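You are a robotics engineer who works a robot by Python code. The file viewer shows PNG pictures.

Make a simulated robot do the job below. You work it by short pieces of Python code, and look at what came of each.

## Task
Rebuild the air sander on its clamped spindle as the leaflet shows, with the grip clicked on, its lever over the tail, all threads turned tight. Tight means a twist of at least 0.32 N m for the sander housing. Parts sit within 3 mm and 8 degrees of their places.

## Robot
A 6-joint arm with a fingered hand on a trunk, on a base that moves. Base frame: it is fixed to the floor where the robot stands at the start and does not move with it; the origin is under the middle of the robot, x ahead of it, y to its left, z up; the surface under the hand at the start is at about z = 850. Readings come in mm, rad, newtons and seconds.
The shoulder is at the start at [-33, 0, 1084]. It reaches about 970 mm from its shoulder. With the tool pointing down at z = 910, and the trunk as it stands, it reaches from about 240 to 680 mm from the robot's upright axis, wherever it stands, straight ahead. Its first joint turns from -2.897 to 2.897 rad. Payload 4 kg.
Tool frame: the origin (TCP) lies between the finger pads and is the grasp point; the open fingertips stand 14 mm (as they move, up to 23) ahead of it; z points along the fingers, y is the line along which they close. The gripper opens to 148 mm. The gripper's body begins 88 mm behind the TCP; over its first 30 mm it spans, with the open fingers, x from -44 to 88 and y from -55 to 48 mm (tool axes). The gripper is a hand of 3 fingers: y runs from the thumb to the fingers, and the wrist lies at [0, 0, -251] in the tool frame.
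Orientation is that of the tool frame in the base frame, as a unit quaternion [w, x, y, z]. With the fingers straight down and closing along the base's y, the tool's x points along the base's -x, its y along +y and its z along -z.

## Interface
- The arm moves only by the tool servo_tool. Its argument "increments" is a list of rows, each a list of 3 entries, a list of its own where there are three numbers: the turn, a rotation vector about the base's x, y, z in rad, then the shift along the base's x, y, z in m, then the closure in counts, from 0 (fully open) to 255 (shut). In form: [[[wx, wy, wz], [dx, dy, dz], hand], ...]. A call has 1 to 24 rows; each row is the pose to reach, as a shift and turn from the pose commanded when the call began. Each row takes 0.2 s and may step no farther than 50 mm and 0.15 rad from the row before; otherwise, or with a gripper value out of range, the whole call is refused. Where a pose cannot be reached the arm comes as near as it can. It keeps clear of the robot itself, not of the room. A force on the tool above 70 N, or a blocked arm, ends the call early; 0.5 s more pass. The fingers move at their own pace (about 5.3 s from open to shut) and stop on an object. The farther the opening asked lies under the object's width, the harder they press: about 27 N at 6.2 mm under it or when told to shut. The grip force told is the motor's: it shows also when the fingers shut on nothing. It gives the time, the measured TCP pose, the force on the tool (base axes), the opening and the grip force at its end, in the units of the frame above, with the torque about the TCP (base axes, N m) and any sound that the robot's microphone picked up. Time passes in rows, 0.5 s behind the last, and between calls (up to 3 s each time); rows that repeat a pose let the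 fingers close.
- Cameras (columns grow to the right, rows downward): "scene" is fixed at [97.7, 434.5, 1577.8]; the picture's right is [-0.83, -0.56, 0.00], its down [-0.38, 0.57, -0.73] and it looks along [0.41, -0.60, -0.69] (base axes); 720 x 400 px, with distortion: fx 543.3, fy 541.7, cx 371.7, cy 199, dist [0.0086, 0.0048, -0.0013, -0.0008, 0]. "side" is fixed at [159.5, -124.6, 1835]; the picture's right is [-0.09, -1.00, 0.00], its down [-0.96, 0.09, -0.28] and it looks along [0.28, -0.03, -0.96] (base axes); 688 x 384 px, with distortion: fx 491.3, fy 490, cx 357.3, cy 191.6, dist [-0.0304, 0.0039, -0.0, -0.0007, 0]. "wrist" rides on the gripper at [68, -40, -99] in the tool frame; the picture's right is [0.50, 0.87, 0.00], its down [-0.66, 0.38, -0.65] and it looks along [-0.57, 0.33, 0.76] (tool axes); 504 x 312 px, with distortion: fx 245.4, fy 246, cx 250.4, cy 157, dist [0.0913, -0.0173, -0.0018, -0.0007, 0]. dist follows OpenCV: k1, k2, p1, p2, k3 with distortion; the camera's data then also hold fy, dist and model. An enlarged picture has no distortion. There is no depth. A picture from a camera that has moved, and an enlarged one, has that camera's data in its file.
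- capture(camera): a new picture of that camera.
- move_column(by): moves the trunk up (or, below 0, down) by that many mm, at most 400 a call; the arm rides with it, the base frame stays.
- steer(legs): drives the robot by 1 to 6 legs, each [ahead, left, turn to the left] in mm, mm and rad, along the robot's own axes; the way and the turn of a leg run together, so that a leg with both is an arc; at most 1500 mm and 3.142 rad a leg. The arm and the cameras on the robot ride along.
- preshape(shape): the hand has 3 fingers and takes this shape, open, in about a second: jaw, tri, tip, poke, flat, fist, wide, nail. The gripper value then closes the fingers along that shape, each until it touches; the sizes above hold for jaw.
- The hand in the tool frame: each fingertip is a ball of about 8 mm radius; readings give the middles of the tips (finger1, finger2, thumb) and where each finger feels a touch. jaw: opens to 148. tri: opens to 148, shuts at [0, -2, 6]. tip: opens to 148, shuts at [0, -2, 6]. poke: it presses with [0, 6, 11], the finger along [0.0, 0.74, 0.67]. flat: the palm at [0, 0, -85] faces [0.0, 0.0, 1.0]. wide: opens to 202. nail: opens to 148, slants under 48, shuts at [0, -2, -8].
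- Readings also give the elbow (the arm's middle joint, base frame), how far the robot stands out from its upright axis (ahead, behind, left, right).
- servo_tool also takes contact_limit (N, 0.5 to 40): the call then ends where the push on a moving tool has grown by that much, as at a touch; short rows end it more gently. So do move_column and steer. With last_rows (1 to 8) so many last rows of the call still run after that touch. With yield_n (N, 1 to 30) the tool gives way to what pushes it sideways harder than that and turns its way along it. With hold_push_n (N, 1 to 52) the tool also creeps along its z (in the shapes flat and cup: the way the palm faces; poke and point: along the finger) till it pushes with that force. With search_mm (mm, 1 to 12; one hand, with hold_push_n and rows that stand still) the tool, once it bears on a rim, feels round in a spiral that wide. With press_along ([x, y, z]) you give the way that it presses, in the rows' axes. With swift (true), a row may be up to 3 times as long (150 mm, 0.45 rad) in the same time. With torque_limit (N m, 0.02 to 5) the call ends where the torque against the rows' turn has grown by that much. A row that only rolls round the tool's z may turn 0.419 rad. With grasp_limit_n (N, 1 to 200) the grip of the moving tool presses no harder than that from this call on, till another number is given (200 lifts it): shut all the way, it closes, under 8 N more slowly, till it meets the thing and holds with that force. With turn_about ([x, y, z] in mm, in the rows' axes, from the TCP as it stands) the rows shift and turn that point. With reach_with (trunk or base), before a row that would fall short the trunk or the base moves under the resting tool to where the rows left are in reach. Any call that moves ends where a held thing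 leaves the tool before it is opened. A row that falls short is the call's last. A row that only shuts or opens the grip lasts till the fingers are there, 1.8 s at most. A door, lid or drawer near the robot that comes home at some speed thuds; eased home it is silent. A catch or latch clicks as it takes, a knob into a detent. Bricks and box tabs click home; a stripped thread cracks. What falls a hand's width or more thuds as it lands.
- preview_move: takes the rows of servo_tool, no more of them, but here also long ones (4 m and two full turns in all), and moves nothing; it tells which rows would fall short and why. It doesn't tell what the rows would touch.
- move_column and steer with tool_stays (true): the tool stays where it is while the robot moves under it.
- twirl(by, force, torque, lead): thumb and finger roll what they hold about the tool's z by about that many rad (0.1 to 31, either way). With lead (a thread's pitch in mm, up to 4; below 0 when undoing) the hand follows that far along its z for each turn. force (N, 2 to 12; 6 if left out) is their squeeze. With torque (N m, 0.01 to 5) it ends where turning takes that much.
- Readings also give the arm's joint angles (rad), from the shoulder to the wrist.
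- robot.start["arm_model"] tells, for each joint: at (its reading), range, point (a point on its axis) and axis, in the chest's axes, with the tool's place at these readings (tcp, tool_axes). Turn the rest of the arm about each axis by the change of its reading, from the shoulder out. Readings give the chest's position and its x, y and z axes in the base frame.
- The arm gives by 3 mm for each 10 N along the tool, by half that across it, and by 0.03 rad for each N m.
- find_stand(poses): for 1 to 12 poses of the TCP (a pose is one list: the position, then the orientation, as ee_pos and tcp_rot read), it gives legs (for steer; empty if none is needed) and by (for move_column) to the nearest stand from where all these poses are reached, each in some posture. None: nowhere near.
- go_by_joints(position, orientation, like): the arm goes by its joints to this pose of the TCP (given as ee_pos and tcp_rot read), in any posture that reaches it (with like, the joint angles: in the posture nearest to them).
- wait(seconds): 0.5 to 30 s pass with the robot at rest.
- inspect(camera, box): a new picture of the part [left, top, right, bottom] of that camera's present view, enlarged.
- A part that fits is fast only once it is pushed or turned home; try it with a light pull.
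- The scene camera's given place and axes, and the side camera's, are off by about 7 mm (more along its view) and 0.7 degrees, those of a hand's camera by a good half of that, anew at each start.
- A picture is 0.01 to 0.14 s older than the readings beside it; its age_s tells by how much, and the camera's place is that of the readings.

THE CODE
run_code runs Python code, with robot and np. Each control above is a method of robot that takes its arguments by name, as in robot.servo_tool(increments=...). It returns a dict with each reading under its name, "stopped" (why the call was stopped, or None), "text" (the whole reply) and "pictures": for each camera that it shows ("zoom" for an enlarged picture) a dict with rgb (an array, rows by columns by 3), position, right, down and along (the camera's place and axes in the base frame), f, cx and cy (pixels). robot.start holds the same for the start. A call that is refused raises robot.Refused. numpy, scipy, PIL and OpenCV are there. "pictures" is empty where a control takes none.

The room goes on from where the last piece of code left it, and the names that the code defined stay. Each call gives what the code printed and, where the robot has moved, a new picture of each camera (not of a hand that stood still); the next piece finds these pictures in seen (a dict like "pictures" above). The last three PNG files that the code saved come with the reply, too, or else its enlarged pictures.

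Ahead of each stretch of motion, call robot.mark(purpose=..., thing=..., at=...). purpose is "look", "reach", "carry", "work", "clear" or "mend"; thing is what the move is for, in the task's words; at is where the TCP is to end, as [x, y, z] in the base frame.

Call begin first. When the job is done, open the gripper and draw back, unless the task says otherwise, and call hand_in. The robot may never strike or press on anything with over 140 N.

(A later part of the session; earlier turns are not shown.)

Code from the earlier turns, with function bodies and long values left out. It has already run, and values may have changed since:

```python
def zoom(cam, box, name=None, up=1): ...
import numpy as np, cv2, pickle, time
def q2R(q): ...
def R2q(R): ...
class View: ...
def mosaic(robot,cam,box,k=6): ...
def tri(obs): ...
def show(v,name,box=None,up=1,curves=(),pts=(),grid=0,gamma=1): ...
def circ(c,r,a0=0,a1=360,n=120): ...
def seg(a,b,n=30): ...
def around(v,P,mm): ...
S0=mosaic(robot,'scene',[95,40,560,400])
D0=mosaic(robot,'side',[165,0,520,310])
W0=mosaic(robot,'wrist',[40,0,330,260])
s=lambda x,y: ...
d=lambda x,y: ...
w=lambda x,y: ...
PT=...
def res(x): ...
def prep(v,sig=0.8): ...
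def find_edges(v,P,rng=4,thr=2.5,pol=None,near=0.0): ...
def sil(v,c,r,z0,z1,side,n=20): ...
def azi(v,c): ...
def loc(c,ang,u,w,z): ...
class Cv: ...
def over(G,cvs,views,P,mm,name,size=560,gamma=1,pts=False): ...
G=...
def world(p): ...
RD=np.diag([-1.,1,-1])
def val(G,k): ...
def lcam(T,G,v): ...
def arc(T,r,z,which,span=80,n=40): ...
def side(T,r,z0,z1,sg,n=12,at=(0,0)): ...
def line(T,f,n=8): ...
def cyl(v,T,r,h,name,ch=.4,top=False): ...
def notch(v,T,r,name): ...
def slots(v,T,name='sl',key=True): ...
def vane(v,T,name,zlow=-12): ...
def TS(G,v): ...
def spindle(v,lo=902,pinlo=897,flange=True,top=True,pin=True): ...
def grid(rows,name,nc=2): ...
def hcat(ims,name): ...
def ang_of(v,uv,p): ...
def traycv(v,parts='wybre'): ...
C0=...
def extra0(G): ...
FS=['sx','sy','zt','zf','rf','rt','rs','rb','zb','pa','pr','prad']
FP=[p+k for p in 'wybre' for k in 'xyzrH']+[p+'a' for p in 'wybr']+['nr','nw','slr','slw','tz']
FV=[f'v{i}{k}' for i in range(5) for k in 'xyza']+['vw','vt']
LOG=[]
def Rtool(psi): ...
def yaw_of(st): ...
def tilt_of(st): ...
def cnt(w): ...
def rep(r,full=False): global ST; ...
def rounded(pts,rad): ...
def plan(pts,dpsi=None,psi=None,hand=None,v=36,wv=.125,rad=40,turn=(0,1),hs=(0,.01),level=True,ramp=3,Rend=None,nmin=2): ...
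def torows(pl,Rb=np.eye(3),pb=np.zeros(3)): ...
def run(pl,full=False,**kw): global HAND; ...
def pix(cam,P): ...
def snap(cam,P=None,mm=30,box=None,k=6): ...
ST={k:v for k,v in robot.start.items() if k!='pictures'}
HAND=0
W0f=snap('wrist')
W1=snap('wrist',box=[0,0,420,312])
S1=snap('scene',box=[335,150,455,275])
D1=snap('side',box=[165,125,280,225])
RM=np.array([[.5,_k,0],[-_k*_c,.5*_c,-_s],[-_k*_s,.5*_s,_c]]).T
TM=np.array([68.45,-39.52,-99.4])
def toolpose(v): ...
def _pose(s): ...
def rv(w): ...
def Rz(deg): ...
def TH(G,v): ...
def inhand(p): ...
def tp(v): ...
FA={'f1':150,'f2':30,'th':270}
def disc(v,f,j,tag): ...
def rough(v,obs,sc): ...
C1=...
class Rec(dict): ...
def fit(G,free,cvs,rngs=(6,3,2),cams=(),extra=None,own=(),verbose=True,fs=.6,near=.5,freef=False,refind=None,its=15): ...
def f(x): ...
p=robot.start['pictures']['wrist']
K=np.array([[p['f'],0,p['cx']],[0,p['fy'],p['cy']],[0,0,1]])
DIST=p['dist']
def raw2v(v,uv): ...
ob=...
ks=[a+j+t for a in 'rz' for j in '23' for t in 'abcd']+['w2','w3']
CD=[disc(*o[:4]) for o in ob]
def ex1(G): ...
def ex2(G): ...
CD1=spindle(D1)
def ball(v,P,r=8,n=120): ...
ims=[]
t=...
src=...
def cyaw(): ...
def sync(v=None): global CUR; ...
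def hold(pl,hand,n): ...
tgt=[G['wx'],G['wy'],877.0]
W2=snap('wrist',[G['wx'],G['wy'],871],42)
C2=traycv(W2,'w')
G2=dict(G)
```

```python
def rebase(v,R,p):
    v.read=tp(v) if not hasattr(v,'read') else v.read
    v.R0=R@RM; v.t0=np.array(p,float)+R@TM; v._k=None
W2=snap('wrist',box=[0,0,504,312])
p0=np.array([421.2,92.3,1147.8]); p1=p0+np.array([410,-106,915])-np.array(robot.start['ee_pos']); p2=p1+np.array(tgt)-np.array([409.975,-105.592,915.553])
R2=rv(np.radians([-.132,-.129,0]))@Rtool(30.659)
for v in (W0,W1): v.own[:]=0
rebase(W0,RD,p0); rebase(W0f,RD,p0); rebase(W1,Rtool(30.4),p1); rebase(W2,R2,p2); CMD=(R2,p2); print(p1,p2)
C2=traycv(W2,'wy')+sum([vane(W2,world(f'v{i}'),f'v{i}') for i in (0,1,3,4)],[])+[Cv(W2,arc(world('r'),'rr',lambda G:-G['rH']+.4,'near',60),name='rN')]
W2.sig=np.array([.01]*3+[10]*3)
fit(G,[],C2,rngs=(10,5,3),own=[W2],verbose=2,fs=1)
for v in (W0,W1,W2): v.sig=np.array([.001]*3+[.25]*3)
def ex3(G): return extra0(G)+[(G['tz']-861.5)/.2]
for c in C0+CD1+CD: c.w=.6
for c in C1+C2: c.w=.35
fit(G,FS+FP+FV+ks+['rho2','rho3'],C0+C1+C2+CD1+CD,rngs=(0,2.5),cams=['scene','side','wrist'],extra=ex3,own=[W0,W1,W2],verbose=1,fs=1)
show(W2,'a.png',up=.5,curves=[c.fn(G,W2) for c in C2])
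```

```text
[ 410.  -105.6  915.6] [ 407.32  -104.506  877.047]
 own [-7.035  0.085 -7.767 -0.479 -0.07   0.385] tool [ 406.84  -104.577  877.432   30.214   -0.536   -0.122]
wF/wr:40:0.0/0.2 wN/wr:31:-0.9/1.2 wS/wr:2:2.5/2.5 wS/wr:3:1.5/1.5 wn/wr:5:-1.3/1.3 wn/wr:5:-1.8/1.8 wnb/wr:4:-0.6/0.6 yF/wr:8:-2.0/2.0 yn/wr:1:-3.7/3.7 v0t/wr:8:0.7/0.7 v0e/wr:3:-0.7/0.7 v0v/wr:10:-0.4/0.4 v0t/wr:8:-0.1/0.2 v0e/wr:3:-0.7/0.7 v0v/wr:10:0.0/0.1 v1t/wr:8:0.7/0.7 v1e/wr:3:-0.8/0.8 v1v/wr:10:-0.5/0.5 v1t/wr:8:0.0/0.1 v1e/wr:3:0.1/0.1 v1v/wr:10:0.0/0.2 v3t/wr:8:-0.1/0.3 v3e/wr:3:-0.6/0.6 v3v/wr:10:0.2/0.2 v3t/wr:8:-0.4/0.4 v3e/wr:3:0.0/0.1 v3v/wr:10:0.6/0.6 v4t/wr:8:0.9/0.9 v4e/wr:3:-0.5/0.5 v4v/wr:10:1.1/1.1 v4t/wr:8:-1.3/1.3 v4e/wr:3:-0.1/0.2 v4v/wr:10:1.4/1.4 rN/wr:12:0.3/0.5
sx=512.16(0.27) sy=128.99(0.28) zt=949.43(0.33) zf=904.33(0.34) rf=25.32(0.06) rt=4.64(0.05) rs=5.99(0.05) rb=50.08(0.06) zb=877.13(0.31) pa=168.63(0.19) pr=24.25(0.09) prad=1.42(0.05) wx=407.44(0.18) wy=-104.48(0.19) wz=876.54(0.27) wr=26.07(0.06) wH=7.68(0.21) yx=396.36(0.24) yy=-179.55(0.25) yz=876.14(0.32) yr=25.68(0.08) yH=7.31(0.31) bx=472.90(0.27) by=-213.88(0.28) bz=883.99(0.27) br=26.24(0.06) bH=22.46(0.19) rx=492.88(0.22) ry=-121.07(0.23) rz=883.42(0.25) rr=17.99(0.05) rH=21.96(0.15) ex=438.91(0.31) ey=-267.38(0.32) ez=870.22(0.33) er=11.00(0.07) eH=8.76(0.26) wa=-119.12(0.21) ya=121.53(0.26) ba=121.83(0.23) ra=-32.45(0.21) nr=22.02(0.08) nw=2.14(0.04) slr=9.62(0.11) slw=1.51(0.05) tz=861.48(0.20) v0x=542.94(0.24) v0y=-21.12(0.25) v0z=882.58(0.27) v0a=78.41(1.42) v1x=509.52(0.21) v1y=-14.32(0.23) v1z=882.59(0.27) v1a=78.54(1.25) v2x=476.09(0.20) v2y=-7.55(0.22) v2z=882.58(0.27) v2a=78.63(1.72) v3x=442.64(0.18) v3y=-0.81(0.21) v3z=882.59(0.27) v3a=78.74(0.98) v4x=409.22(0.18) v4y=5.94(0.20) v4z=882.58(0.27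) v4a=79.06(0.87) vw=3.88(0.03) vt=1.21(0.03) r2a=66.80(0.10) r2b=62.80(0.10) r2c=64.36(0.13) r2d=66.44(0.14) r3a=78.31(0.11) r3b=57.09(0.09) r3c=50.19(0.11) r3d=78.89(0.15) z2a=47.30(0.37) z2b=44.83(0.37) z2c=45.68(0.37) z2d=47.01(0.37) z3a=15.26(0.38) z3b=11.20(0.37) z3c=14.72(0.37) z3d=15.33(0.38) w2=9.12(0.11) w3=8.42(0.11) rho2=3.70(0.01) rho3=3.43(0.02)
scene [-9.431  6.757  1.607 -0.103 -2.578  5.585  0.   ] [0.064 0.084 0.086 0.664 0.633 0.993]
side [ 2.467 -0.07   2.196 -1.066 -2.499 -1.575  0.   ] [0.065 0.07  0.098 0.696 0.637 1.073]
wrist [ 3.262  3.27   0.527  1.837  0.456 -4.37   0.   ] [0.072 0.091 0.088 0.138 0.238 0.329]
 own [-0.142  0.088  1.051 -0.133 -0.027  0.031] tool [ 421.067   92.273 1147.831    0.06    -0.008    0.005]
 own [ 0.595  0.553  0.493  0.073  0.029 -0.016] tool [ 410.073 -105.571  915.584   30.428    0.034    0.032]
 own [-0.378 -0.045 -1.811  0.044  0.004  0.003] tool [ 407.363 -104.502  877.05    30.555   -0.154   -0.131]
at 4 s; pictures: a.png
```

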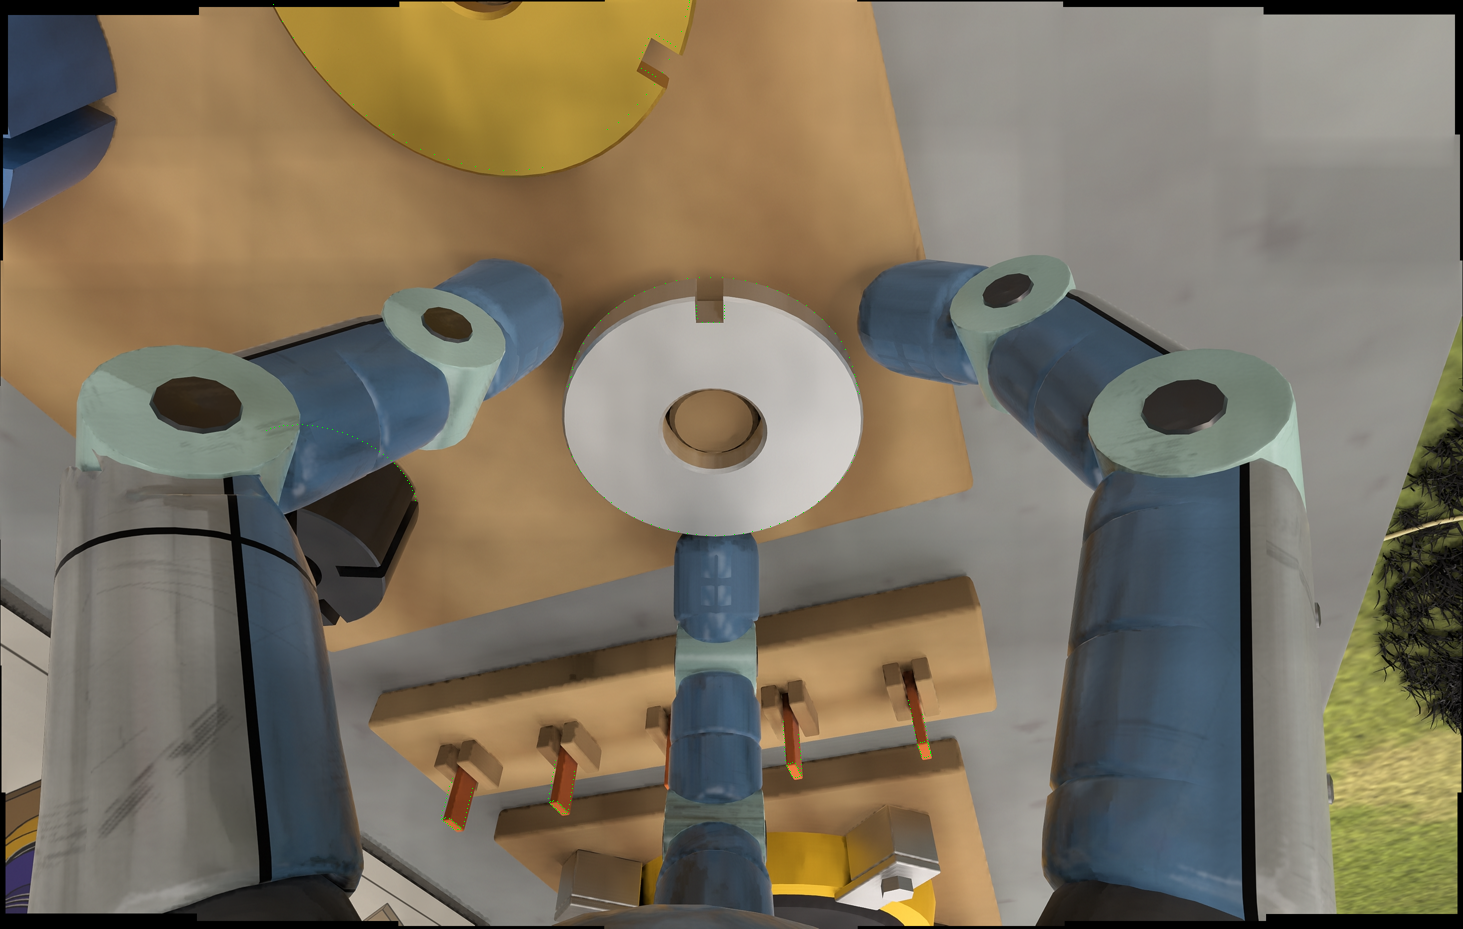

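```python
lib7=r'''
def run(pl,full=False,**kw):
    global HAND,CUR
    Rb,pb=np.eye(3),np.zeros(3); m=int(np.ceil(len(pl)/24)); k=int(np.ceil(len(pl)/m)); R0,p0=CUR
    for i in range(0,len(pl),k):
        ch=pl[i:i+k]; r=rep(robot.servo_tool(increments=torows(ch,Rb,pb),**kw),full); Rb,pb,HAND=ch[-1]
        CUR=(Rb@R0,p0+pb)
        if r['stopped'] or 'hold_push_n' in kw or 'yield_n' in kw:
            CUR=(q2R(r['tcp_rot']),np.array(r['ee_pos'],float)); print('  (CUR from reading)')
        if r['stopped']: break
    print('  cmd',CUR[1],'%.2f'%cyaw(),'read-cmd',np.array(r['ee_pos'])-CUR[1])
    return r
def wsnap(P=None,mm=30,box=None,k=6):
    v=snap('wrist',P,mm,box,k); rebase(v,*CUR); v.sig=np.array([.001]*3+[.3]*3); return v
def rep(r,full=False):
    global ST
    ST={k:v for k,v in r.items() if k!='pictures'}; LOG.append(ST)
    if full: print(r['text']); return r
    print('t',r['time'],'pos',np.array(r['ee_pos']),'yaw %.2f'%yaw_of(r),'tilt',tilt_of(r),'F',r['force'],'T',r['wrist_torque'],'w',r['grip_width'],'ff',r['finger_force'],'stop',r['stopped'])
    print('  tips',np.array(r['fingertips']).tolist(),'q7',r['joint angles'][-1],{k:v for k,v in r.items() if k not in robot.start and k!='pictures' and not k.startswith('joints allow')})
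    return r
'''
open('lib7.py','w').write(lib7); exec(lib7)
CUR=CMD
tgt=[G['wx'],G['wy'],879.8]
robot.mark(purpose='reach',thing='white lower end plate',at=tgt)
pl=plan([tgt],psi=30.6,hand=cnt(56),nmin=1,ramp=1)
run(hold(pl,255,2),grasp_limit_n=18)
W3=wsnap([G['wx'],G['wy'],873],42)
def plate(v,T,p):
    o=cyl(v,T,'PR',p+'H',p,ch=.65)+notch(v,T,'PR',p)
    o+=[Cv(v,arc(T,'PRt',0,'near',75),name='rim',thr=1.5),Cv(v,arc(T,p+'h',0,'near',100),name='bore',thr=1.5)]
    return o
G.update(PR=26.1,PRt=25.45,wh=9.4,yh=7.2,wH=7.3)
C3=plate(W3,world('w'),'w'); CW=plate(W1,world('w'),'w')+plate(W2,world('w'),'w')+plate(S0,world('w'),'w')+plate(D0,world('w'),'w')
fit(G,['wx','wy','wz','wa','PR','PRt','wh','wH','nr','nw'],CW,rngs=(4,3,2),verbose=2,fs=1)
G2=dict(G); fit(G2,['wx','wy','wz','wa'],C3,rngs=(8,4,3),verbose=2,fs=1)
show(W3,'a.png',curves=[c.fn(G2,W3) for c in C3])
```

```text
t 5.5 pos [ 407.2 -103.7  879.2] yaw 30.38 tilt [-0.302 -0.201] F [0.1, 0.0, -0.4] T [-0.02, 0.02, -0.03] w 50.9 ff 17.9 stop None
  tips [[26.6, 14.2, 4.4], [-27.0, 15.4, 5.3], [-0.5, -31.6, 4.8]] q7 -2.386 {'mean force': [0.0, 0.07, 0.13], 'touch': [[20.9, 13.4, 4.6], [-22.5, 13.2, 4.8], [-1.0, -26.9, 5.1]]}
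  cmd [ 407.439 -104.475  879.8  ] 30.60 read-cmd [-0.239  0.775 -0.6  ]
wx=407.47(0.01) wy=-104.44(0.02) wz=876.53(0.04) wa=-119.13(0.07) PR=26.23(0.02) PRt=25.89(0.02) wh=9.57(0.02) wH=7.66(0.08) nr=22.05(0.04) nw=2.12(0.03)
wF/wr:40:-0.2/0.4 wN/wr:30:-0.0/0.4 wS/wr:2:-0.1/0.5 wS/wr:3:-1.1/1.1 wn/wr:5:0.1/0.2 wn/wr:5:-0.6/0.6 wnb/wr:4:0.6/0.6 rim/wr:36:0.4/0.4 bore/wr:40:-0.4/0.4 wF/wr:40:-0.1/0.5 wN/wr:31:0.1/0.4 wS/wr:2:1.7/1.7 wS/wr:2:0.3/0.7 wn/wr:1:2.6/2.6 wn/wr:5:2.0/2.0 wnb/wr:4:-0.7/0.7 rim/wr:36:-0.2/0.7 bore/wr:36:0.2/1.0 wF/sc:39:-0.2/0.5 wN/sc:39:0.1/0.2 wS/sc:3:0.5/0.5 wS/sc:3:1.6/1.6 wn/sc:5:-0.0/0.0 wn/sc:5:-0.1/0.1 wnb/sc:4:0.2/0.2 rim/sc:13:-2.0/2.0 bore/sc:37:-0.0/0.3 wF/si:40:0.6/0.6 wN/si:23:1.7/1.7 wS/si:3:-0.7/0.7 wS/si:3:-0.6/0.6 wn/si:5:-0.2/0.2 wn/si:5:-0.3/0.3 wnb/si:4:0.1/0.1 rim/si:39:-1.7/1.7 bore/si:40:0.8/0.8
wx=407.64(0.05) wy=-104.67(0.06) wz=878.43(0.12) wa=-118.58(100.00)
wF/wr:10:0.8/1.3 wN/wr:9:-0.7/1.6 wS/wr:1:2.1/2.1 rim/wr:20:-0.5/1.5 bore/wr:16:0.3/0.4
at 6 s; pictures: scene, wrist, side, a.png
```

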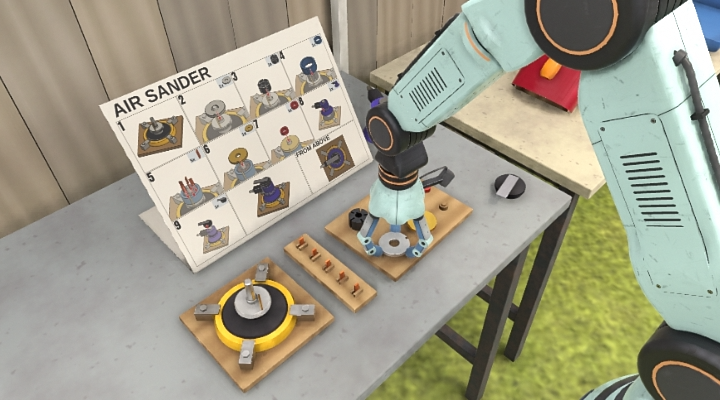

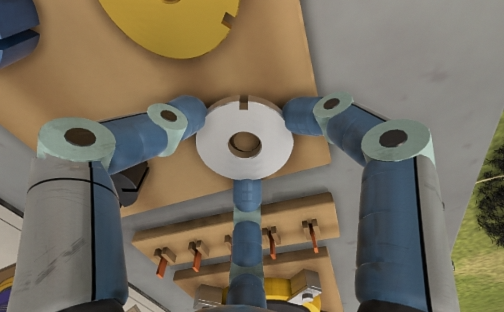

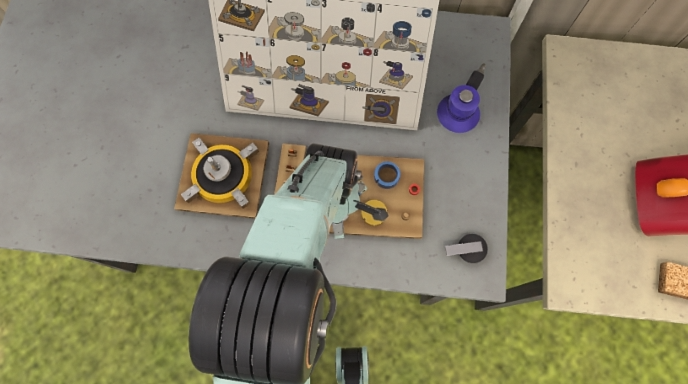

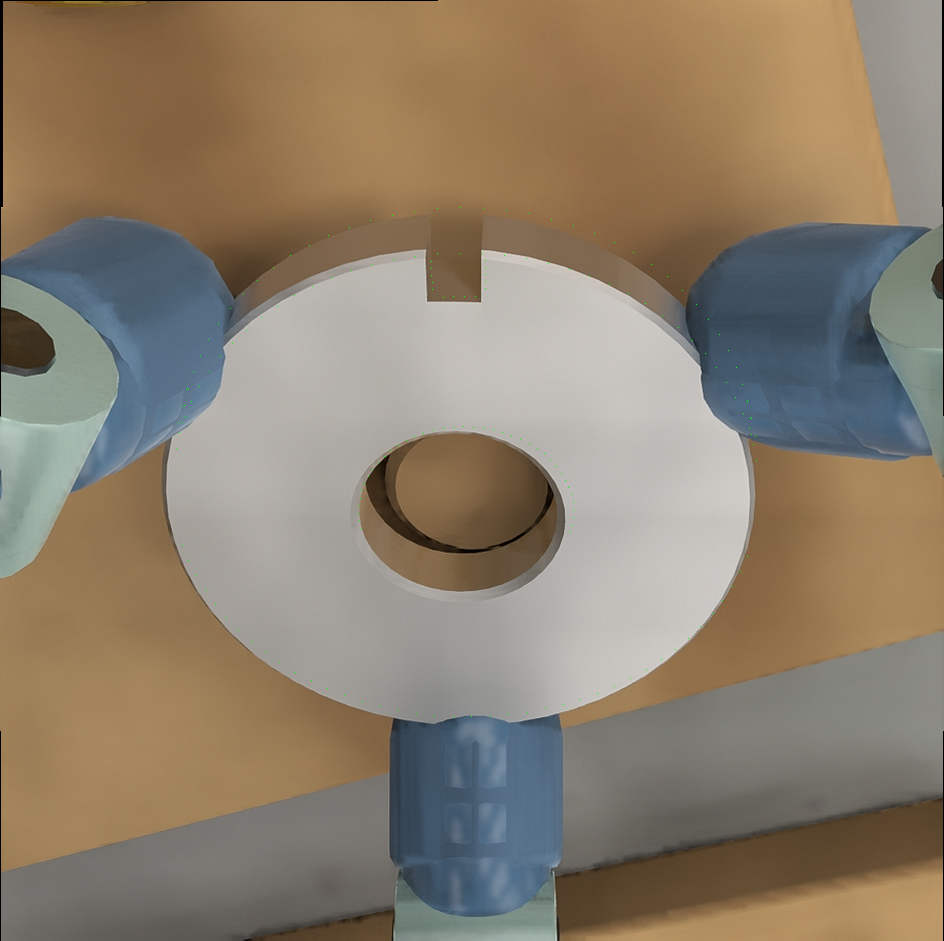

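```python
lib8=r'''
def fmask(G,v,P,rad=10.5):
    R,t=TH(G,v); c=v.pose()[1]; d=P-c; D=np.linalg.norm(d,axis=1); d=d/D[:,None]; ok=np.ones(len(P),bool)
    for tip in np.array(v.st['fingertips'])@RD:
        u=np.r_[tip[:2]/np.hypot(*tip[:2]),0]
        for s in (0,.5,1):
            Q=R@(tip+s*(u*15+[0,0,13]))+t-c; al=d@Q
            ok&=~((np.linalg.norm(Q-d*al[:,None],axis=1)<rad)&(al<D+9))
    return ok
def masked(cs):
    for c in cs: c.mask=fmask
    return cs
def ssnap(cam,wv,P,mm):
    v=snap(cam,P,mm); v.wv=wv; return v
def plate(v,T,p):
    o=cyl(v,T,'PR',p+'H',p,ch=.55)+notch(v,T,'PR',p)
    if v.cam=='wrist': o+=[Cv(v,arc(T,p+'h',0,'near',70),name='bore',thr=1.5),Cv(v,arc(T,p+'i',lambda G:-G[p+'H']+.55,'far',55,20),name='boreB',thr=3)]
    return o
def pose_of(T,G,v):
    R,t=T(G,v); return np.r_[t,np.degrees([np.arctan2(R[1,0],R[0,0]),-R[1,2],R[0,2]])]
def tool_for(h,P,ang,at=(0,0,0),tilt=True):
    g=dict(G)
    if not tilt: g[h+'tx']=g[h+'ty']=0
    Rh,th=world(h)(g,None); R=Rz(ang)@Rh.T; Rh,th=world(h)(G,None)
    return R@RD,np.array(P,float)-R@(th+Rh@np.array(at,float))
def yawR(R):
    M=R@RD; return np.degrees(np.arctan2(M[1,0],M[0,0]))
def H6(h): return [h+k for k in ('x','y','z','a','tx','ty')]
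'''
open('lib8.py','w').write(lib8); exec(lib8)
S3=ssnap('scene',W3,[G['wx'],G['wy'],873],42)
G.update(wi=9.0,yi=6.6)
CW=plate(W1,world('w'),'w')+plate(W2,world('w'),'w')+plate(S0,world('w'),'w')+plate(D0,world('w'),'w')
fit(G,['wx','wy','wz','wa','PR','wi','wh','wH','nr','nw'],CW,rngs=(6,3,2),verbose=1,fs=1)
G.update(hx=0.3,hy=-.4,hz=-1.3,ha=-149.5,htx=0,hty=0)
C3=masked(plate(W3,inhand('h'),'w')+plate(S3,inhand('h'),'w'))
fit(G,H6('h')[:4],C3,rngs=(14,8),verbose=0,fs=1); fit(G,H6('h'),C3,rngs=(8,4,3),verbose=2,fs=1)
over(G,C3,[W3,S3],[G['wx'],G['wy'],875],33,'a.png',size=800)
```

```text
wx=407.43(0.02) wy=-104.46(0.02) wz=876.58(0.04) wa=-119.07(0.07) PR=26.16(0.02) wi=9.27(0.04) wh=9.59(0.02) wH=7.68(0.08) nr=22.03(0.04) nw=2.12(0.03)
hx=0.76(0.03) hy=-0.76(0.02) hz=-1.06(0.05) ha=-149.98(0.08) htx=1.34(0.10) hty=-0.05(0.08)
wF/wr:29:0.0/0.4 wN/wr:11:0.2/0.4 wn/wr:5:0.6/0.6 wn/wr:5:-0.3/0.3 wnb/wr:4:0.1/0.1 bore/wr:37:0.0/0.4 boreB/wr:20:-0.3/0.5 wF/sc:28:0.1/0.9 wN/sc:21:-0.5/0.5 wS/sc:1:1.4/1.4 wS/sc:2:3.0/3.0 wn/sc:5:-1.6/1.6 wn/sc:5:-1.8/1.8 wnb/sc:4:-0.7/0.7
at 6 s; pictures: a.png
```

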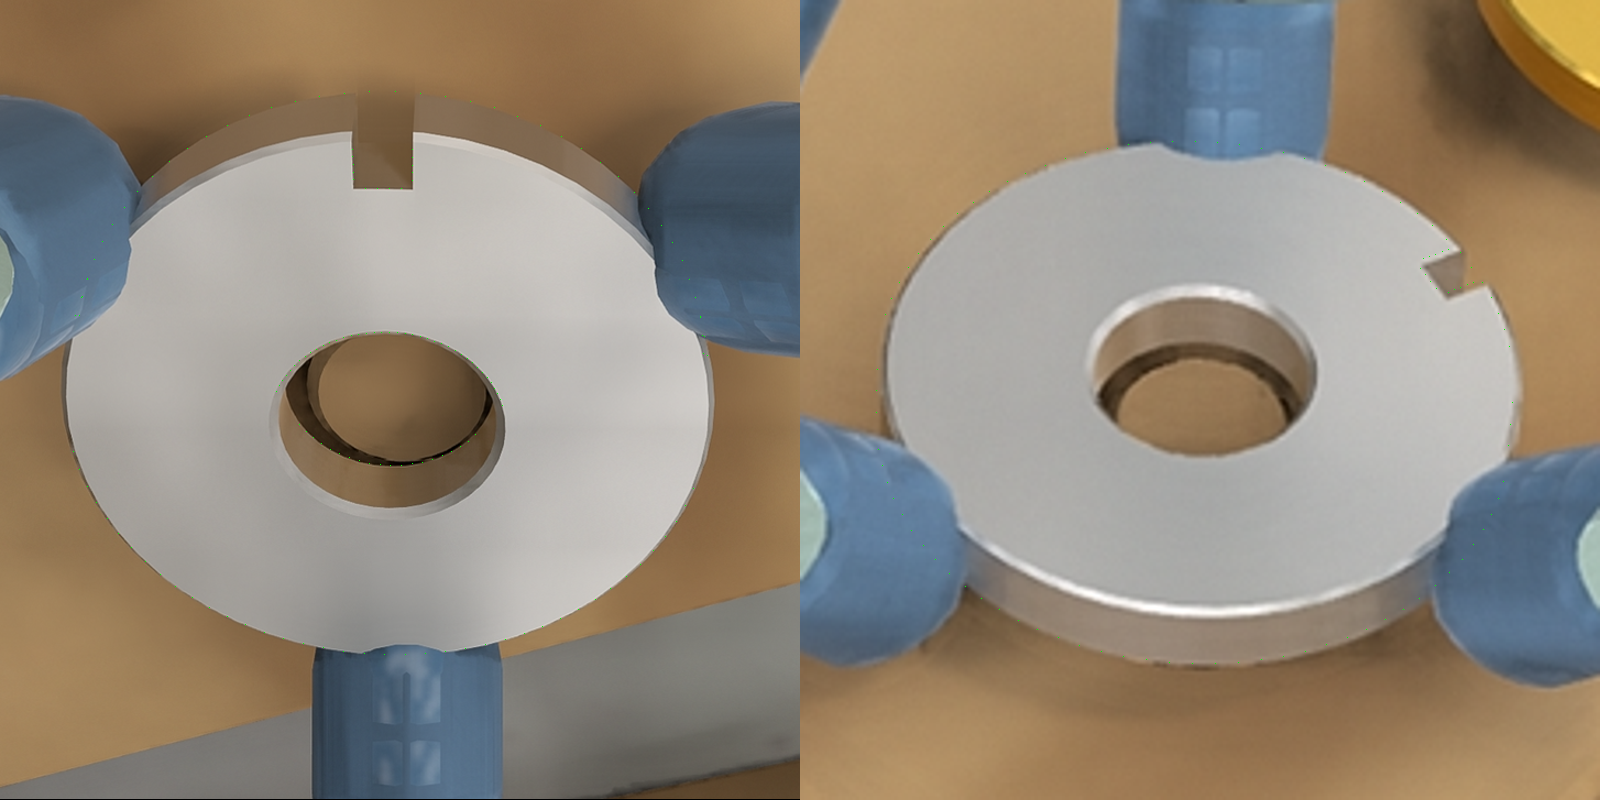

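```python
Re,tgt=tool_for('h',[G['sx'],G['sy'],952],G['pa'])
print(tgt,yawR(Re))
pl=plan([[*CUR[1][:2],985],[tgt[0],tgt[1],1005],tgt],psi=yawR(Re),Rend=Re,v=30,rad=60,turn=(.06,.85))
print(len(pl),robot.preview_move(increments=torows(pl))['text'])
robot.mark(purpose='carry',thing='white lower end plate',at=tgt.tolist())
run(pl)
def look(P=None,mm=45,cams=('scene',),wmm=None,WP=None):
    P=CUR[1] if P is None else P
    w=wsnap(P if WP is None else WP,wmm or mm); return [w]+[ssnap(c,w,P,mm) for c in cams]
SP=lambda z:np.array([G['sx'],G['sy'],z])
W4,S4=look([SP(950),SP(880)],58)
C4=masked(plate(W4,inhand('h'),'w')+plate(S4,inhand('h'),'w')); C4s=masked(spindle(W4,top=False))
over(G,C4+C4s,[W4,S4],SP(925),65,'a.png',size=900)
```

```text
[512.11  130.079 953.046] -41.38704018753488
16 every row is in reach
fingertips at the last pose, as now bent (base frame): [[503.0, 158.0, 947.0], [543.0, 124.0, 947.0], [491.0, 106.0, 948.0]]
t 9.2 pos [513.1 129.3 952.5] yaw -41.48 tilt [-0.869  0.942] F [-0.2, -0.3, -0.4] T [0.02, -0.02, -0.03] w 50.9 ff 18.4 stop None
  tips [[26.6, 14.2, 4.4], [-27.0, 15.4, 5.3], [-0.3, -30.9, 5.5]] q7 -0.567 {'touch': [[20.1, 13.2, 5.3], [-22.3, 13.2, 4.9], [-0.9, -26.2, 5.8]]}
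  cmd [512.11  130.079 953.046] -41.39 read-cmd [ 0.99  -0.779 -0.546]
at 9 s; pictures: scene, wrist, side, a.png
```

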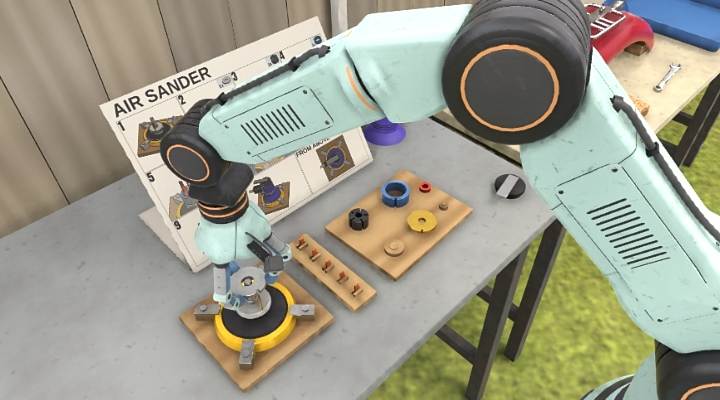

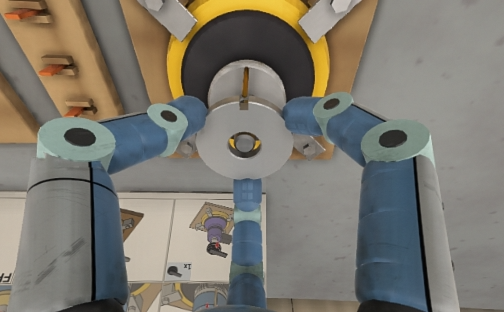

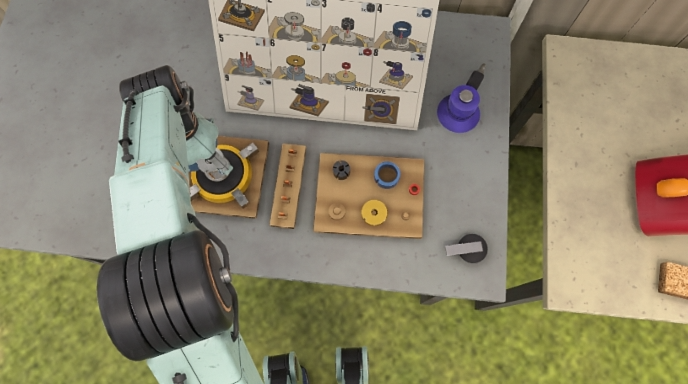

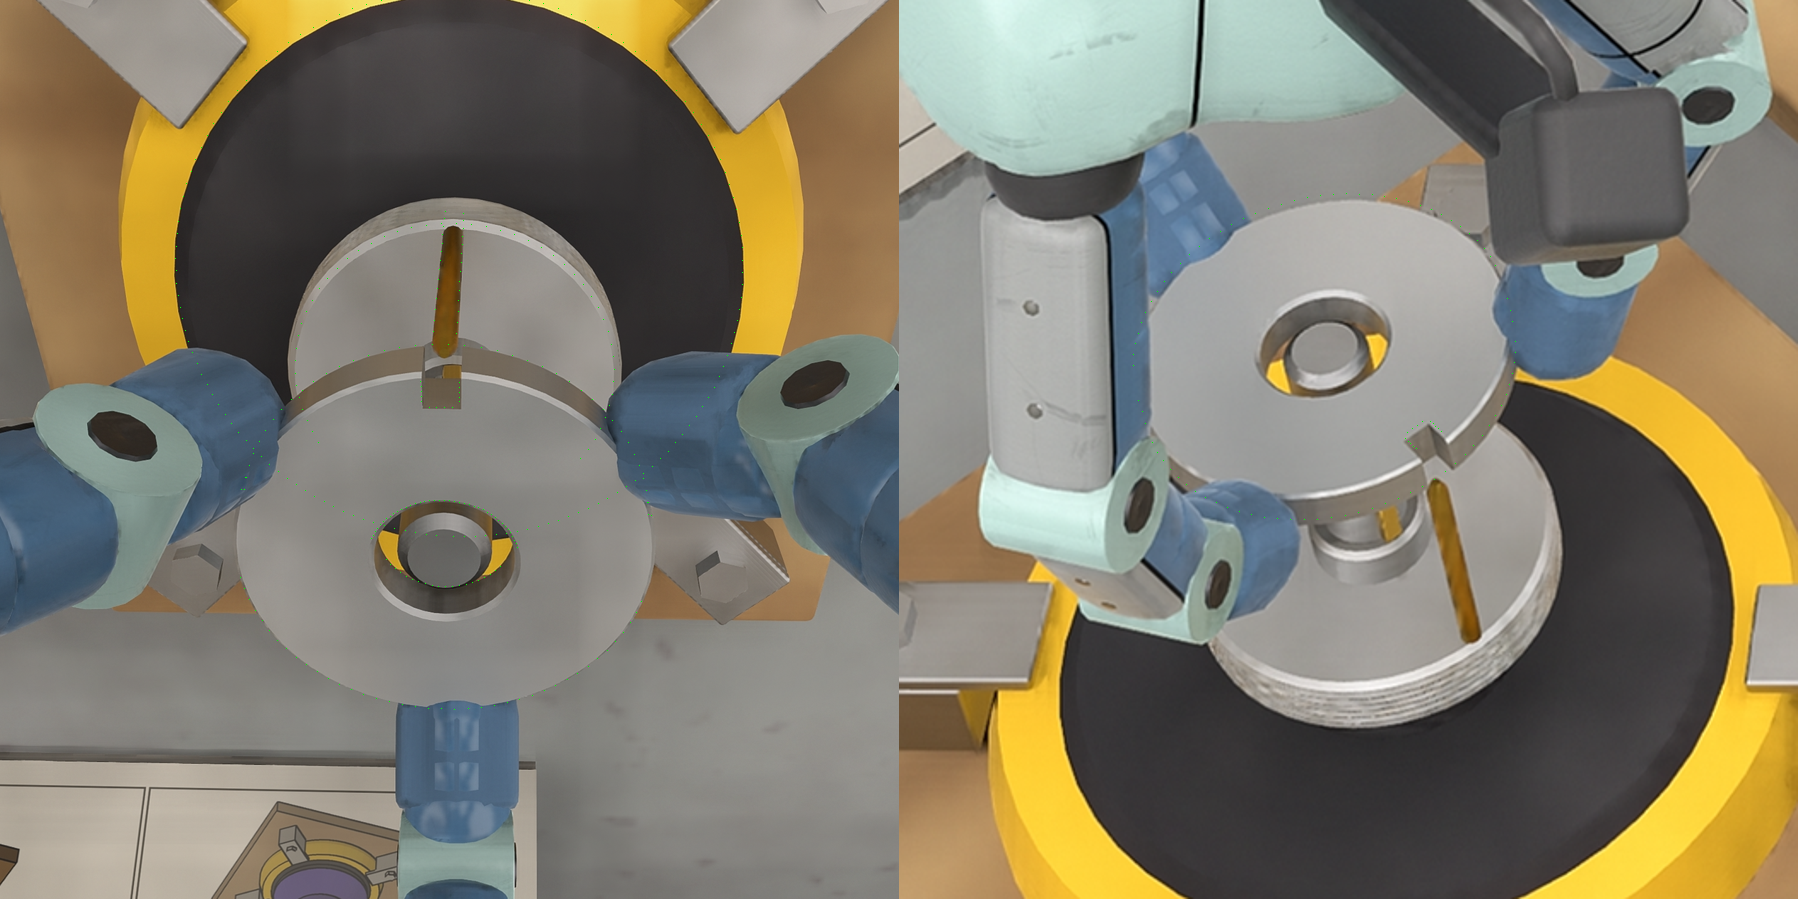

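```python
def spw(v,span=100,top=True,pin=(907,939),fl=75):
    o=[Cv(v,arc(TS,'rb','zb','near',span,80),name='blk',thr=10)]
    if top: o+=[Cv(v,arc(TS,'rt','zt','near',178,40),name='top',thr=1.5)]
    if pin: o+=[Cv(v,side(TS,'prad',pin[0],pin[1],s,14,at=('pr',0)),name='pin') for s in (1,-1)]
    if fl: o+=[Cv(v,arc(TS,'rf','zf','near',fl,30),name='fl',thr=1.2)]
    return masked(o)
C4s=spw(W4)
fit(G,H6('h'),C4+C4s,rngs=(6,4,3),own=[W4],verbose=2,fs=1)
print(pose_of(inhand('h'),G,W4),SP(0),G['pa'])
for c in C4s: c.w=.35
ALL=C0+C1+C2+CD1+CD+C4s; OWN=[W0,W1,W2,W4]
FALL=FS+FP+FV+ks+['rho2','rho3']
for c in C4: c.w=.5
fit(G,FALL+H6('h'),ALL+C4,rngs=(0,),cams=['scene','side','wrist'],extra=ex3,own=OWN,verbose=1,fs=1)
print(pose_of(inhand('h'),G,W4),SP(0),G['pa'])
```

```text
hx=1.00(0.06) hy=-0.59(0.03) hz=-1.40(0.09) ha=-150.20(0.09) htx=0.90(0.11) hty=0.19(0.10)
 own [ 0.262 -0.38   0.584 -0.367  0.068 -1.073] tool [511.743 130.147 951.973 -41.354  -0.959   0.901]
wF/wr:29:0.1/0.3 wN/wr:18:-0.1/0.3 wn/wr:5:0.7/0.7 wn/wr:5:-0.6/0.6 wnb/wr:4:-0.2/0.2 bore/wr:37:-0.0/0.7 boreB/wr:19:0.3/0.7 wF/sc:25:-0.1/0.2 wN/sc:20:0.7/0.7 wS/sc:2:0.9/1.9 wn/sc:5:0.1/0.1 wn/sc:5:-0.3/0.3 wnb/sc:4:0.2/0.2 blk/wr:73:-0.2/0.2 top/wr:40:0.2/0.2 pin/wr:14:-0.4/0.4 pin/wr:14:1.4/1.4 fl/wr:26:0.5/0.5
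[512.084 129.025 950.591 168.446  -0.152   0.45 ] [512.161 128.991   0.   ] 168.62862625926184
sx=512.35(0.20) sy=128.94(0.21) zt=949.54(0.31) zf=904.42(0.33) rf=25.30(0.05) rt=4.64(0.03) rs=5.99(0.05) rb=50.09(0.05) zb=877.24(0.30) pa=168.53(0.13) pr=24.24(0.09) prad=1.45(0.04) wx=407.47(0.18) wy=-104.46(0.18) wz=876.50(0.27) wr=26.07(0.04) wH=7.69(0.10) yx=396.31(0.23) yy=-179.51(0.23) yz=876.10(0.32) yr=25.68(0.08) yH=7.30(0.31) bx=472.81(0.26) by=-213.90(0.25) bz=883.98(0.27) br=26.25(0.06) bH=22.46(0.19) rx=492.88(0.20) ry=-121.11(0.20) rz=883.44(0.25) rr=17.99(0.05) rH=21.97(0.15) ex=438.78(0.29) ey=-267.37(0.29) ez=870.20(0.33) er=11.00(0.07) eH=8.75(0.26) wa=-119.18(0.21) ya=121.50(0.26) ba=121.80(0.23) ra=-32.50(0.21) nr=22.03(0.06) nw=2.16(0.03) slr=9.62(0.11) slw=1.51(0.05) tz=861.48(0.20) v0x=543.04(0.19) v0y=-21.19(0.20) v0z=882.61(0.26) v0a=78.35(1.42) v1x=509.61(0.17) v1y=-14.37(0.19) v1z=882.62(0.27) v1a=78.48(1.25) v2x=476.19(0.17) v2y=-7.56(0.18) v2z=882.61(0.27) v2a=78.58(1.72) v3x=442.74(0.16) v3y=-0.80(0.18) v3z=882.61(0.27) v3a=78.70(0.97) v4x=409.32(0.16) v4y=5.98(0.18) v4z=882.61(0.27) v4a=79.03(0.87) vw=3.88(0.03) vt=1.21(0.03) r2a=66.82(0.09) r2b=62.83(0.09) r2c=64.38(0.11) r2d=66.46(0.12) r3a=78.32(0.10) r3b=57.10(0.08) r3c=50.19(0.09) r3d=78.91(0.13) z2a=47.12(0.35) z2b=44.65(0.35) z2c=45.43(0.35) z2d=46.75(0.35) z3a=15.10(0.36) z3b=11.03(0.36) z3c=14.46(0.36) z3d=15.05(0.36) w2=9.14(0.11) w3=8.42(0.11) rho2=3.70(0.01) rho3=3.43(0.02) hx=1.03(0.15) hy=-0.55(0.10) hz=-1.66(0.39) ha=-150.21(0.16) htx=0.98(0.23) hty=0.13(0.23)
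scene [-9.235  7.091  2.547 -0.368 -2.409  5.582  0.   ] [0.061 0.074 0.076 0.588 0.614 0.81 ]
side [ 2.815 -0.268  3.04  -0.863 -2.124 -1.625  0.   ] [0.062 0.066 0.085 0.67  0.616 0.91 ]
wrist [ 2.715  2.979  0.902  1.887  0.255 -4.238  0.   ] [0.068 0.078 0.078 0.124 0.225 0.293]
 own [-0.153  0.064  0.77  -0.071 -0.08   0.239] tool [ 421.129   92.22  1148.039    0.044   -0.009    0.004]
 own [0.721 0.333 0.335 0.111 0.032 0.104] tool [ 410.111 -105.568  915.704   30.419    0.041    0.019]
 own [-0.276 -0.178 -1.866  0.108  0.029  0.114] tool [ 407.428 -104.477  877.161   30.552   -0.148   -0.139]
 own [ 0.074 -0.254  0.078 -0.236  0.035 -0.632] tool [511.873 130.114 952.414 -41.383  -0.969   0.909]
[512.25  128.992 950.771 168.404  -0.149   0.361] [512.347 128.943   0.   ] 168.5308292912238
at 9 s; pictures: none, as the robot has not moved
```

```python
def correct(v,h,P,ang,at=(0,0,0),tilt=True):
    """commanded pose that brings the held part's point 'at' to P, allowing for the view's own offset"""
    R,p=tool_for(h,P,ang,at,tilt); return rv(-v.own[:3])@R,p-v.own[3:]
Re,tgt=correct(W4,'h',SP(G['zf']+G['wH']),G['pa']); print(tgt,CUR[1])
robot.mark(purpose='carry',thing='white lower end plate',at=tgt.tolist())
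pl=plan([[tgt[0],tgt[1],CUR[1][2]-3],tgt],psi=yawR(Re),Rend=Re,v=5,rad=1,turn=(0,.2),ramp=2)
run(pl,contact_limit=6)
W5,S5=look([SP(915),SP(880)],58)
C5=masked(plate(W5,inhand('h'),'w')+plate(S5,inhand('h'),'w')); C5s=spw(W5,fl=0,span=60,pin=(915,939))
fit(G,H6('h'),C5+C5s,rngs=(6,4,3),own=[W5],verbose=2,fs=1); print(pose_of(inhand('h'),G,W5))
over(G,C5+C5s,[W5,S5],SP(915),55,'a.png',size=800)
```

```text
[512.194 130.024 914.389] [512.11  130.079 953.046]
t 11.6 pos [512.9 129.7 913.8] yaw -41.47 tilt [-0.669  0.498] F [0.2, 0.3, 0.1] T [0.04, 0.0, -0.02] w 51.0 ff 18.0 stop None
  tips [[26.6, 14.2, 4.4], [-27.0, 15.4, 5.3], [-0.2, -31.8, 5.3]] q7 -0.567 {'touch': [[21.0, 13.2, 5.9], [-23.7, 12.5, 4.7], [-1.9, -26.7, 5.1]]}
  cmd [512.194 130.024 914.389] -41.26 read-cmd [ 0.706 -0.324 -0.589]
hx=0.95(0.06) hy=-0.71(0.03) hz=-1.53(0.09) ha=-150.43(0.07) htx=1.29(0.12) hty=-0.07(0.12)
 own [ 2.332 -1.268 -0.444  0.292  0.144 -0.219] tool [512.487 130.169 914.17  -41.287  -0.692   0.488]
wF/wr:29:-0.3/0.6 wN/wr:20:0.5/0.5 wn/wr:5:0.1/0.1 wn/wr:5:-0.1/0.1 wnb/wr:1:0.8/0.8 bore/wr:34:-0.2/0.2 boreB/wr:1:-2.5/2.5 wF/sc:22:0.0/0.3 wN/sc:24:-0.4/0.5 wn/sc:5:0.1/0.2 wn/sc:5:-0.1/0.1 wnb/sc:3:0.2/0.2 blk/wr:80:0.1/0.3 top/wr:39:0.2/0.2 pin/wr:14:-0.9/0.9 pin/wr:14:0.8/0.8
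[512.72  128.995 912.647 168.288   0.232  -0.42 ]
at 12 s; pictures: scene, wrist, side, a.png
```

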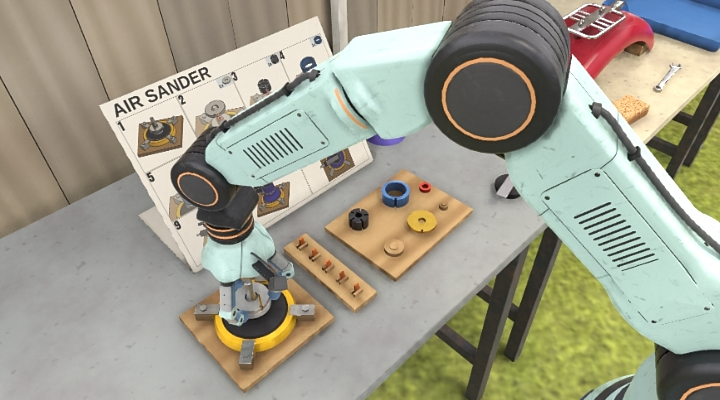

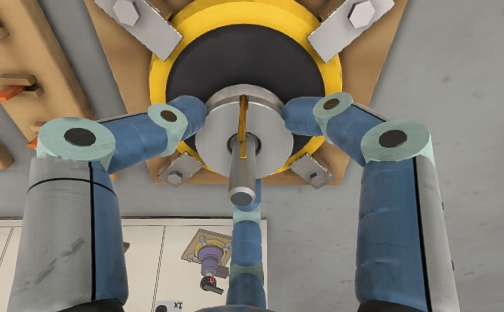

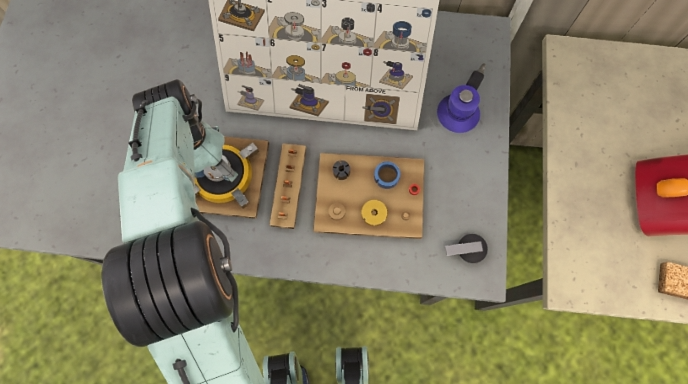

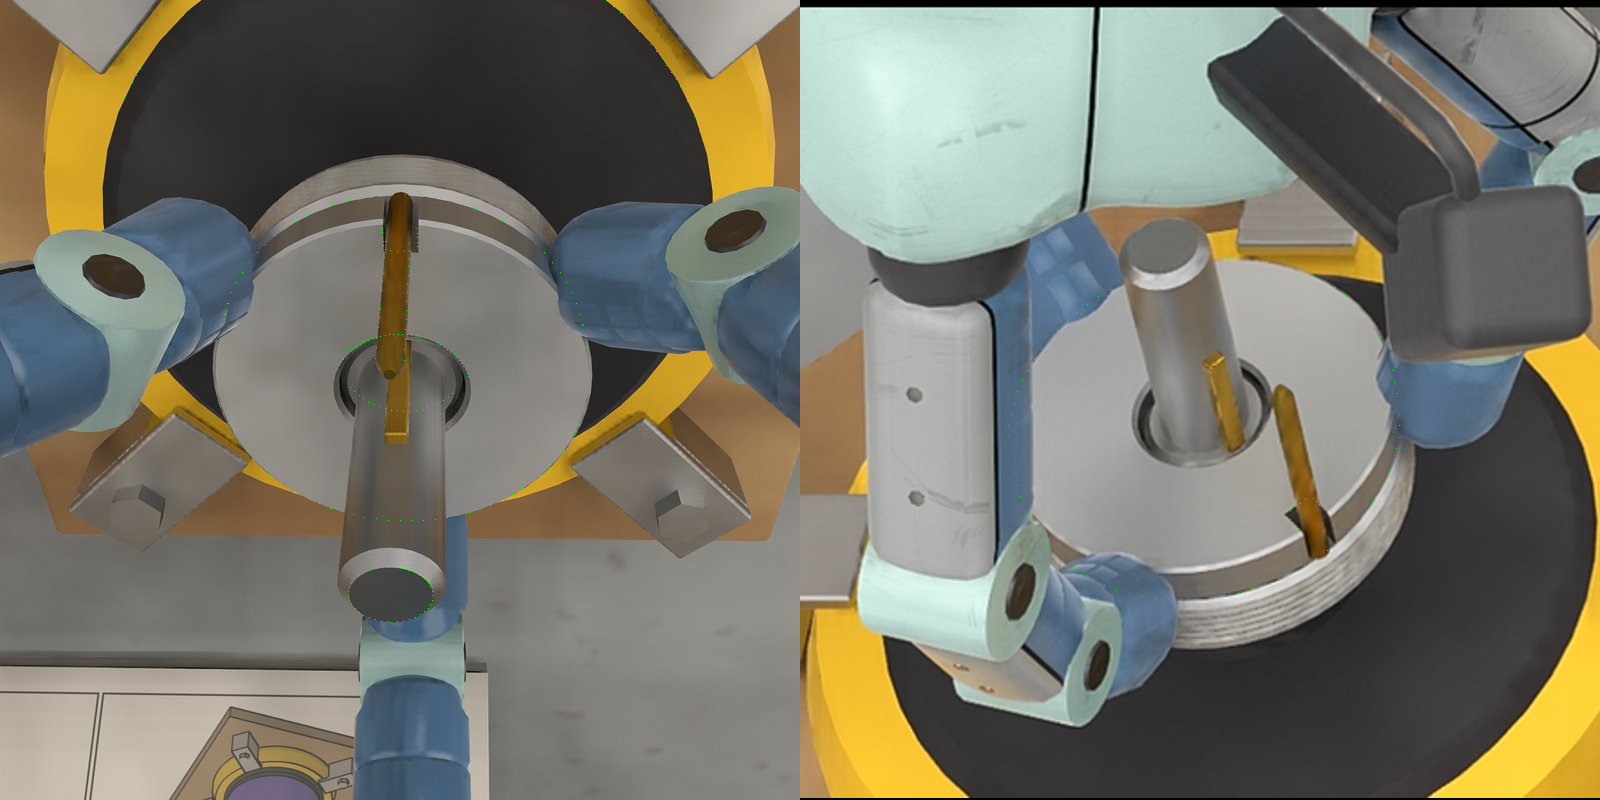

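```python
def release(thing,w,z,n=2,v=30):
    tgt=[*CUR[1][:2],z]; robot.mark(purpose='clear',thing=thing,at=[float(a) for a in tgt])
    return run(hold([],cnt(w),n)+plan([tgt],hand=cnt(w),v=v,ramp=2,hs=(-1,0)))
release('white lower end plate',64,978)
tgt=[G['rx'],G['ry'],881]
robot.mark(purpose='reach',thing='rotor',at=tgt)
run(plan([[G['rx'],G['ry'],985],tgt],psi=-14.5,hand=cnt(47),rad=55,turn=(0,.75),v=34))
W6,S6=look([G['rx'],G['ry'],875],36)
def rotor(v,T): return cyl(v,T,'rr','rH','r')+slots(v,T)
C6=masked(rotor(W6,world('r'))); G2=dict(G)
fit(G2,['rx','ry','rz','ra'],C6,rngs=(8,4,3),verbose=2,fs=1)
S6b=snap('scene',SP(915),45); C6b=plate(S6b,world('w'),'w'); G3=dict(G,wx=G['sx'],wy=G['sy'],wz=912,wa=168.4)
fit(G3,['wz','wa'],C6b,rngs=(4,2))
hcat([over(G2,C6,[W6,S6],[G['rx'],G['ry'],875],33,None,size=600),over(G3,C6b,[S6b],SP(915),40,None,size=600)],'a.png')
```

```text
t 13.9 pos [511.6 130.  978.1] yaw -41.37 tilt [0.148 0.067] F [0.0, 0.8, 0.2] T [0.0, -0.01, -0.02] w 62.6 ff 0.1 stop None
  tips [[33.5, 19.7, 5.6], [-34.6, 19.7, 5.9], [0.2, -38.5, 6.1]] q7 -0.585 {}
  cmd [512.194 130.024 978.   ] -41.26 read-cmd [-0.594 -0.024  0.1  ]
t 16.9 pos [ 493.9 -121.1  880.2] yaw -14.59 tilt [-0.015 -0.114] F [-0.1, -0.6, -0.8] T [-0.02, 0.04, 0.02] w 46.6 ff 0.0 stop None
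  tips [[26.2, 16.8, 5.8], [-27.6, 16.5, 6.3], [-0.8, -30.3, 6.8]] q7 -1.585 {}
  cmd [ 492.882 -121.114  881.   ] -14.50 read-cmd [ 1.018  0.014 -0.8  ]
rx=493.10(0.04) ry=-119.88(0.02) rz=883.86(0.06) ra=-32.45(0.05)
rF/wr:36:0.1/0.3 rN/wr:35:-0.1/0.2 rS/wr:8:-1.1/1.1 rS/wr:10:-0.2/0.2 sl/wr:8:0.4/0.4 sl/wr:7:-1.0/1.0 slb/wr:3:0.7/0.7 sl/wr:8:0.1/0.1 sl/wr:8:-0.7/0.7 slb/wr:3:0.7/0.7 sl/wr:8:0.5/0.5 sl/wr:8:-0.4/0.4 slb/wr:3:0.8/0.8 sl/wr:8:0.9/0.9 sl/wr:8:-0.2/0.2 slb/wr:3:0.5/0.5 sl/wr:8:0.5/0.5 sl/wr:8:-0.3/0.3 slb/wr:3:0.3/0.3
wz=912.12(0.07) wa=167.90(0.21)
at 17 s; pictures: scene, wrist, side, a.png
```

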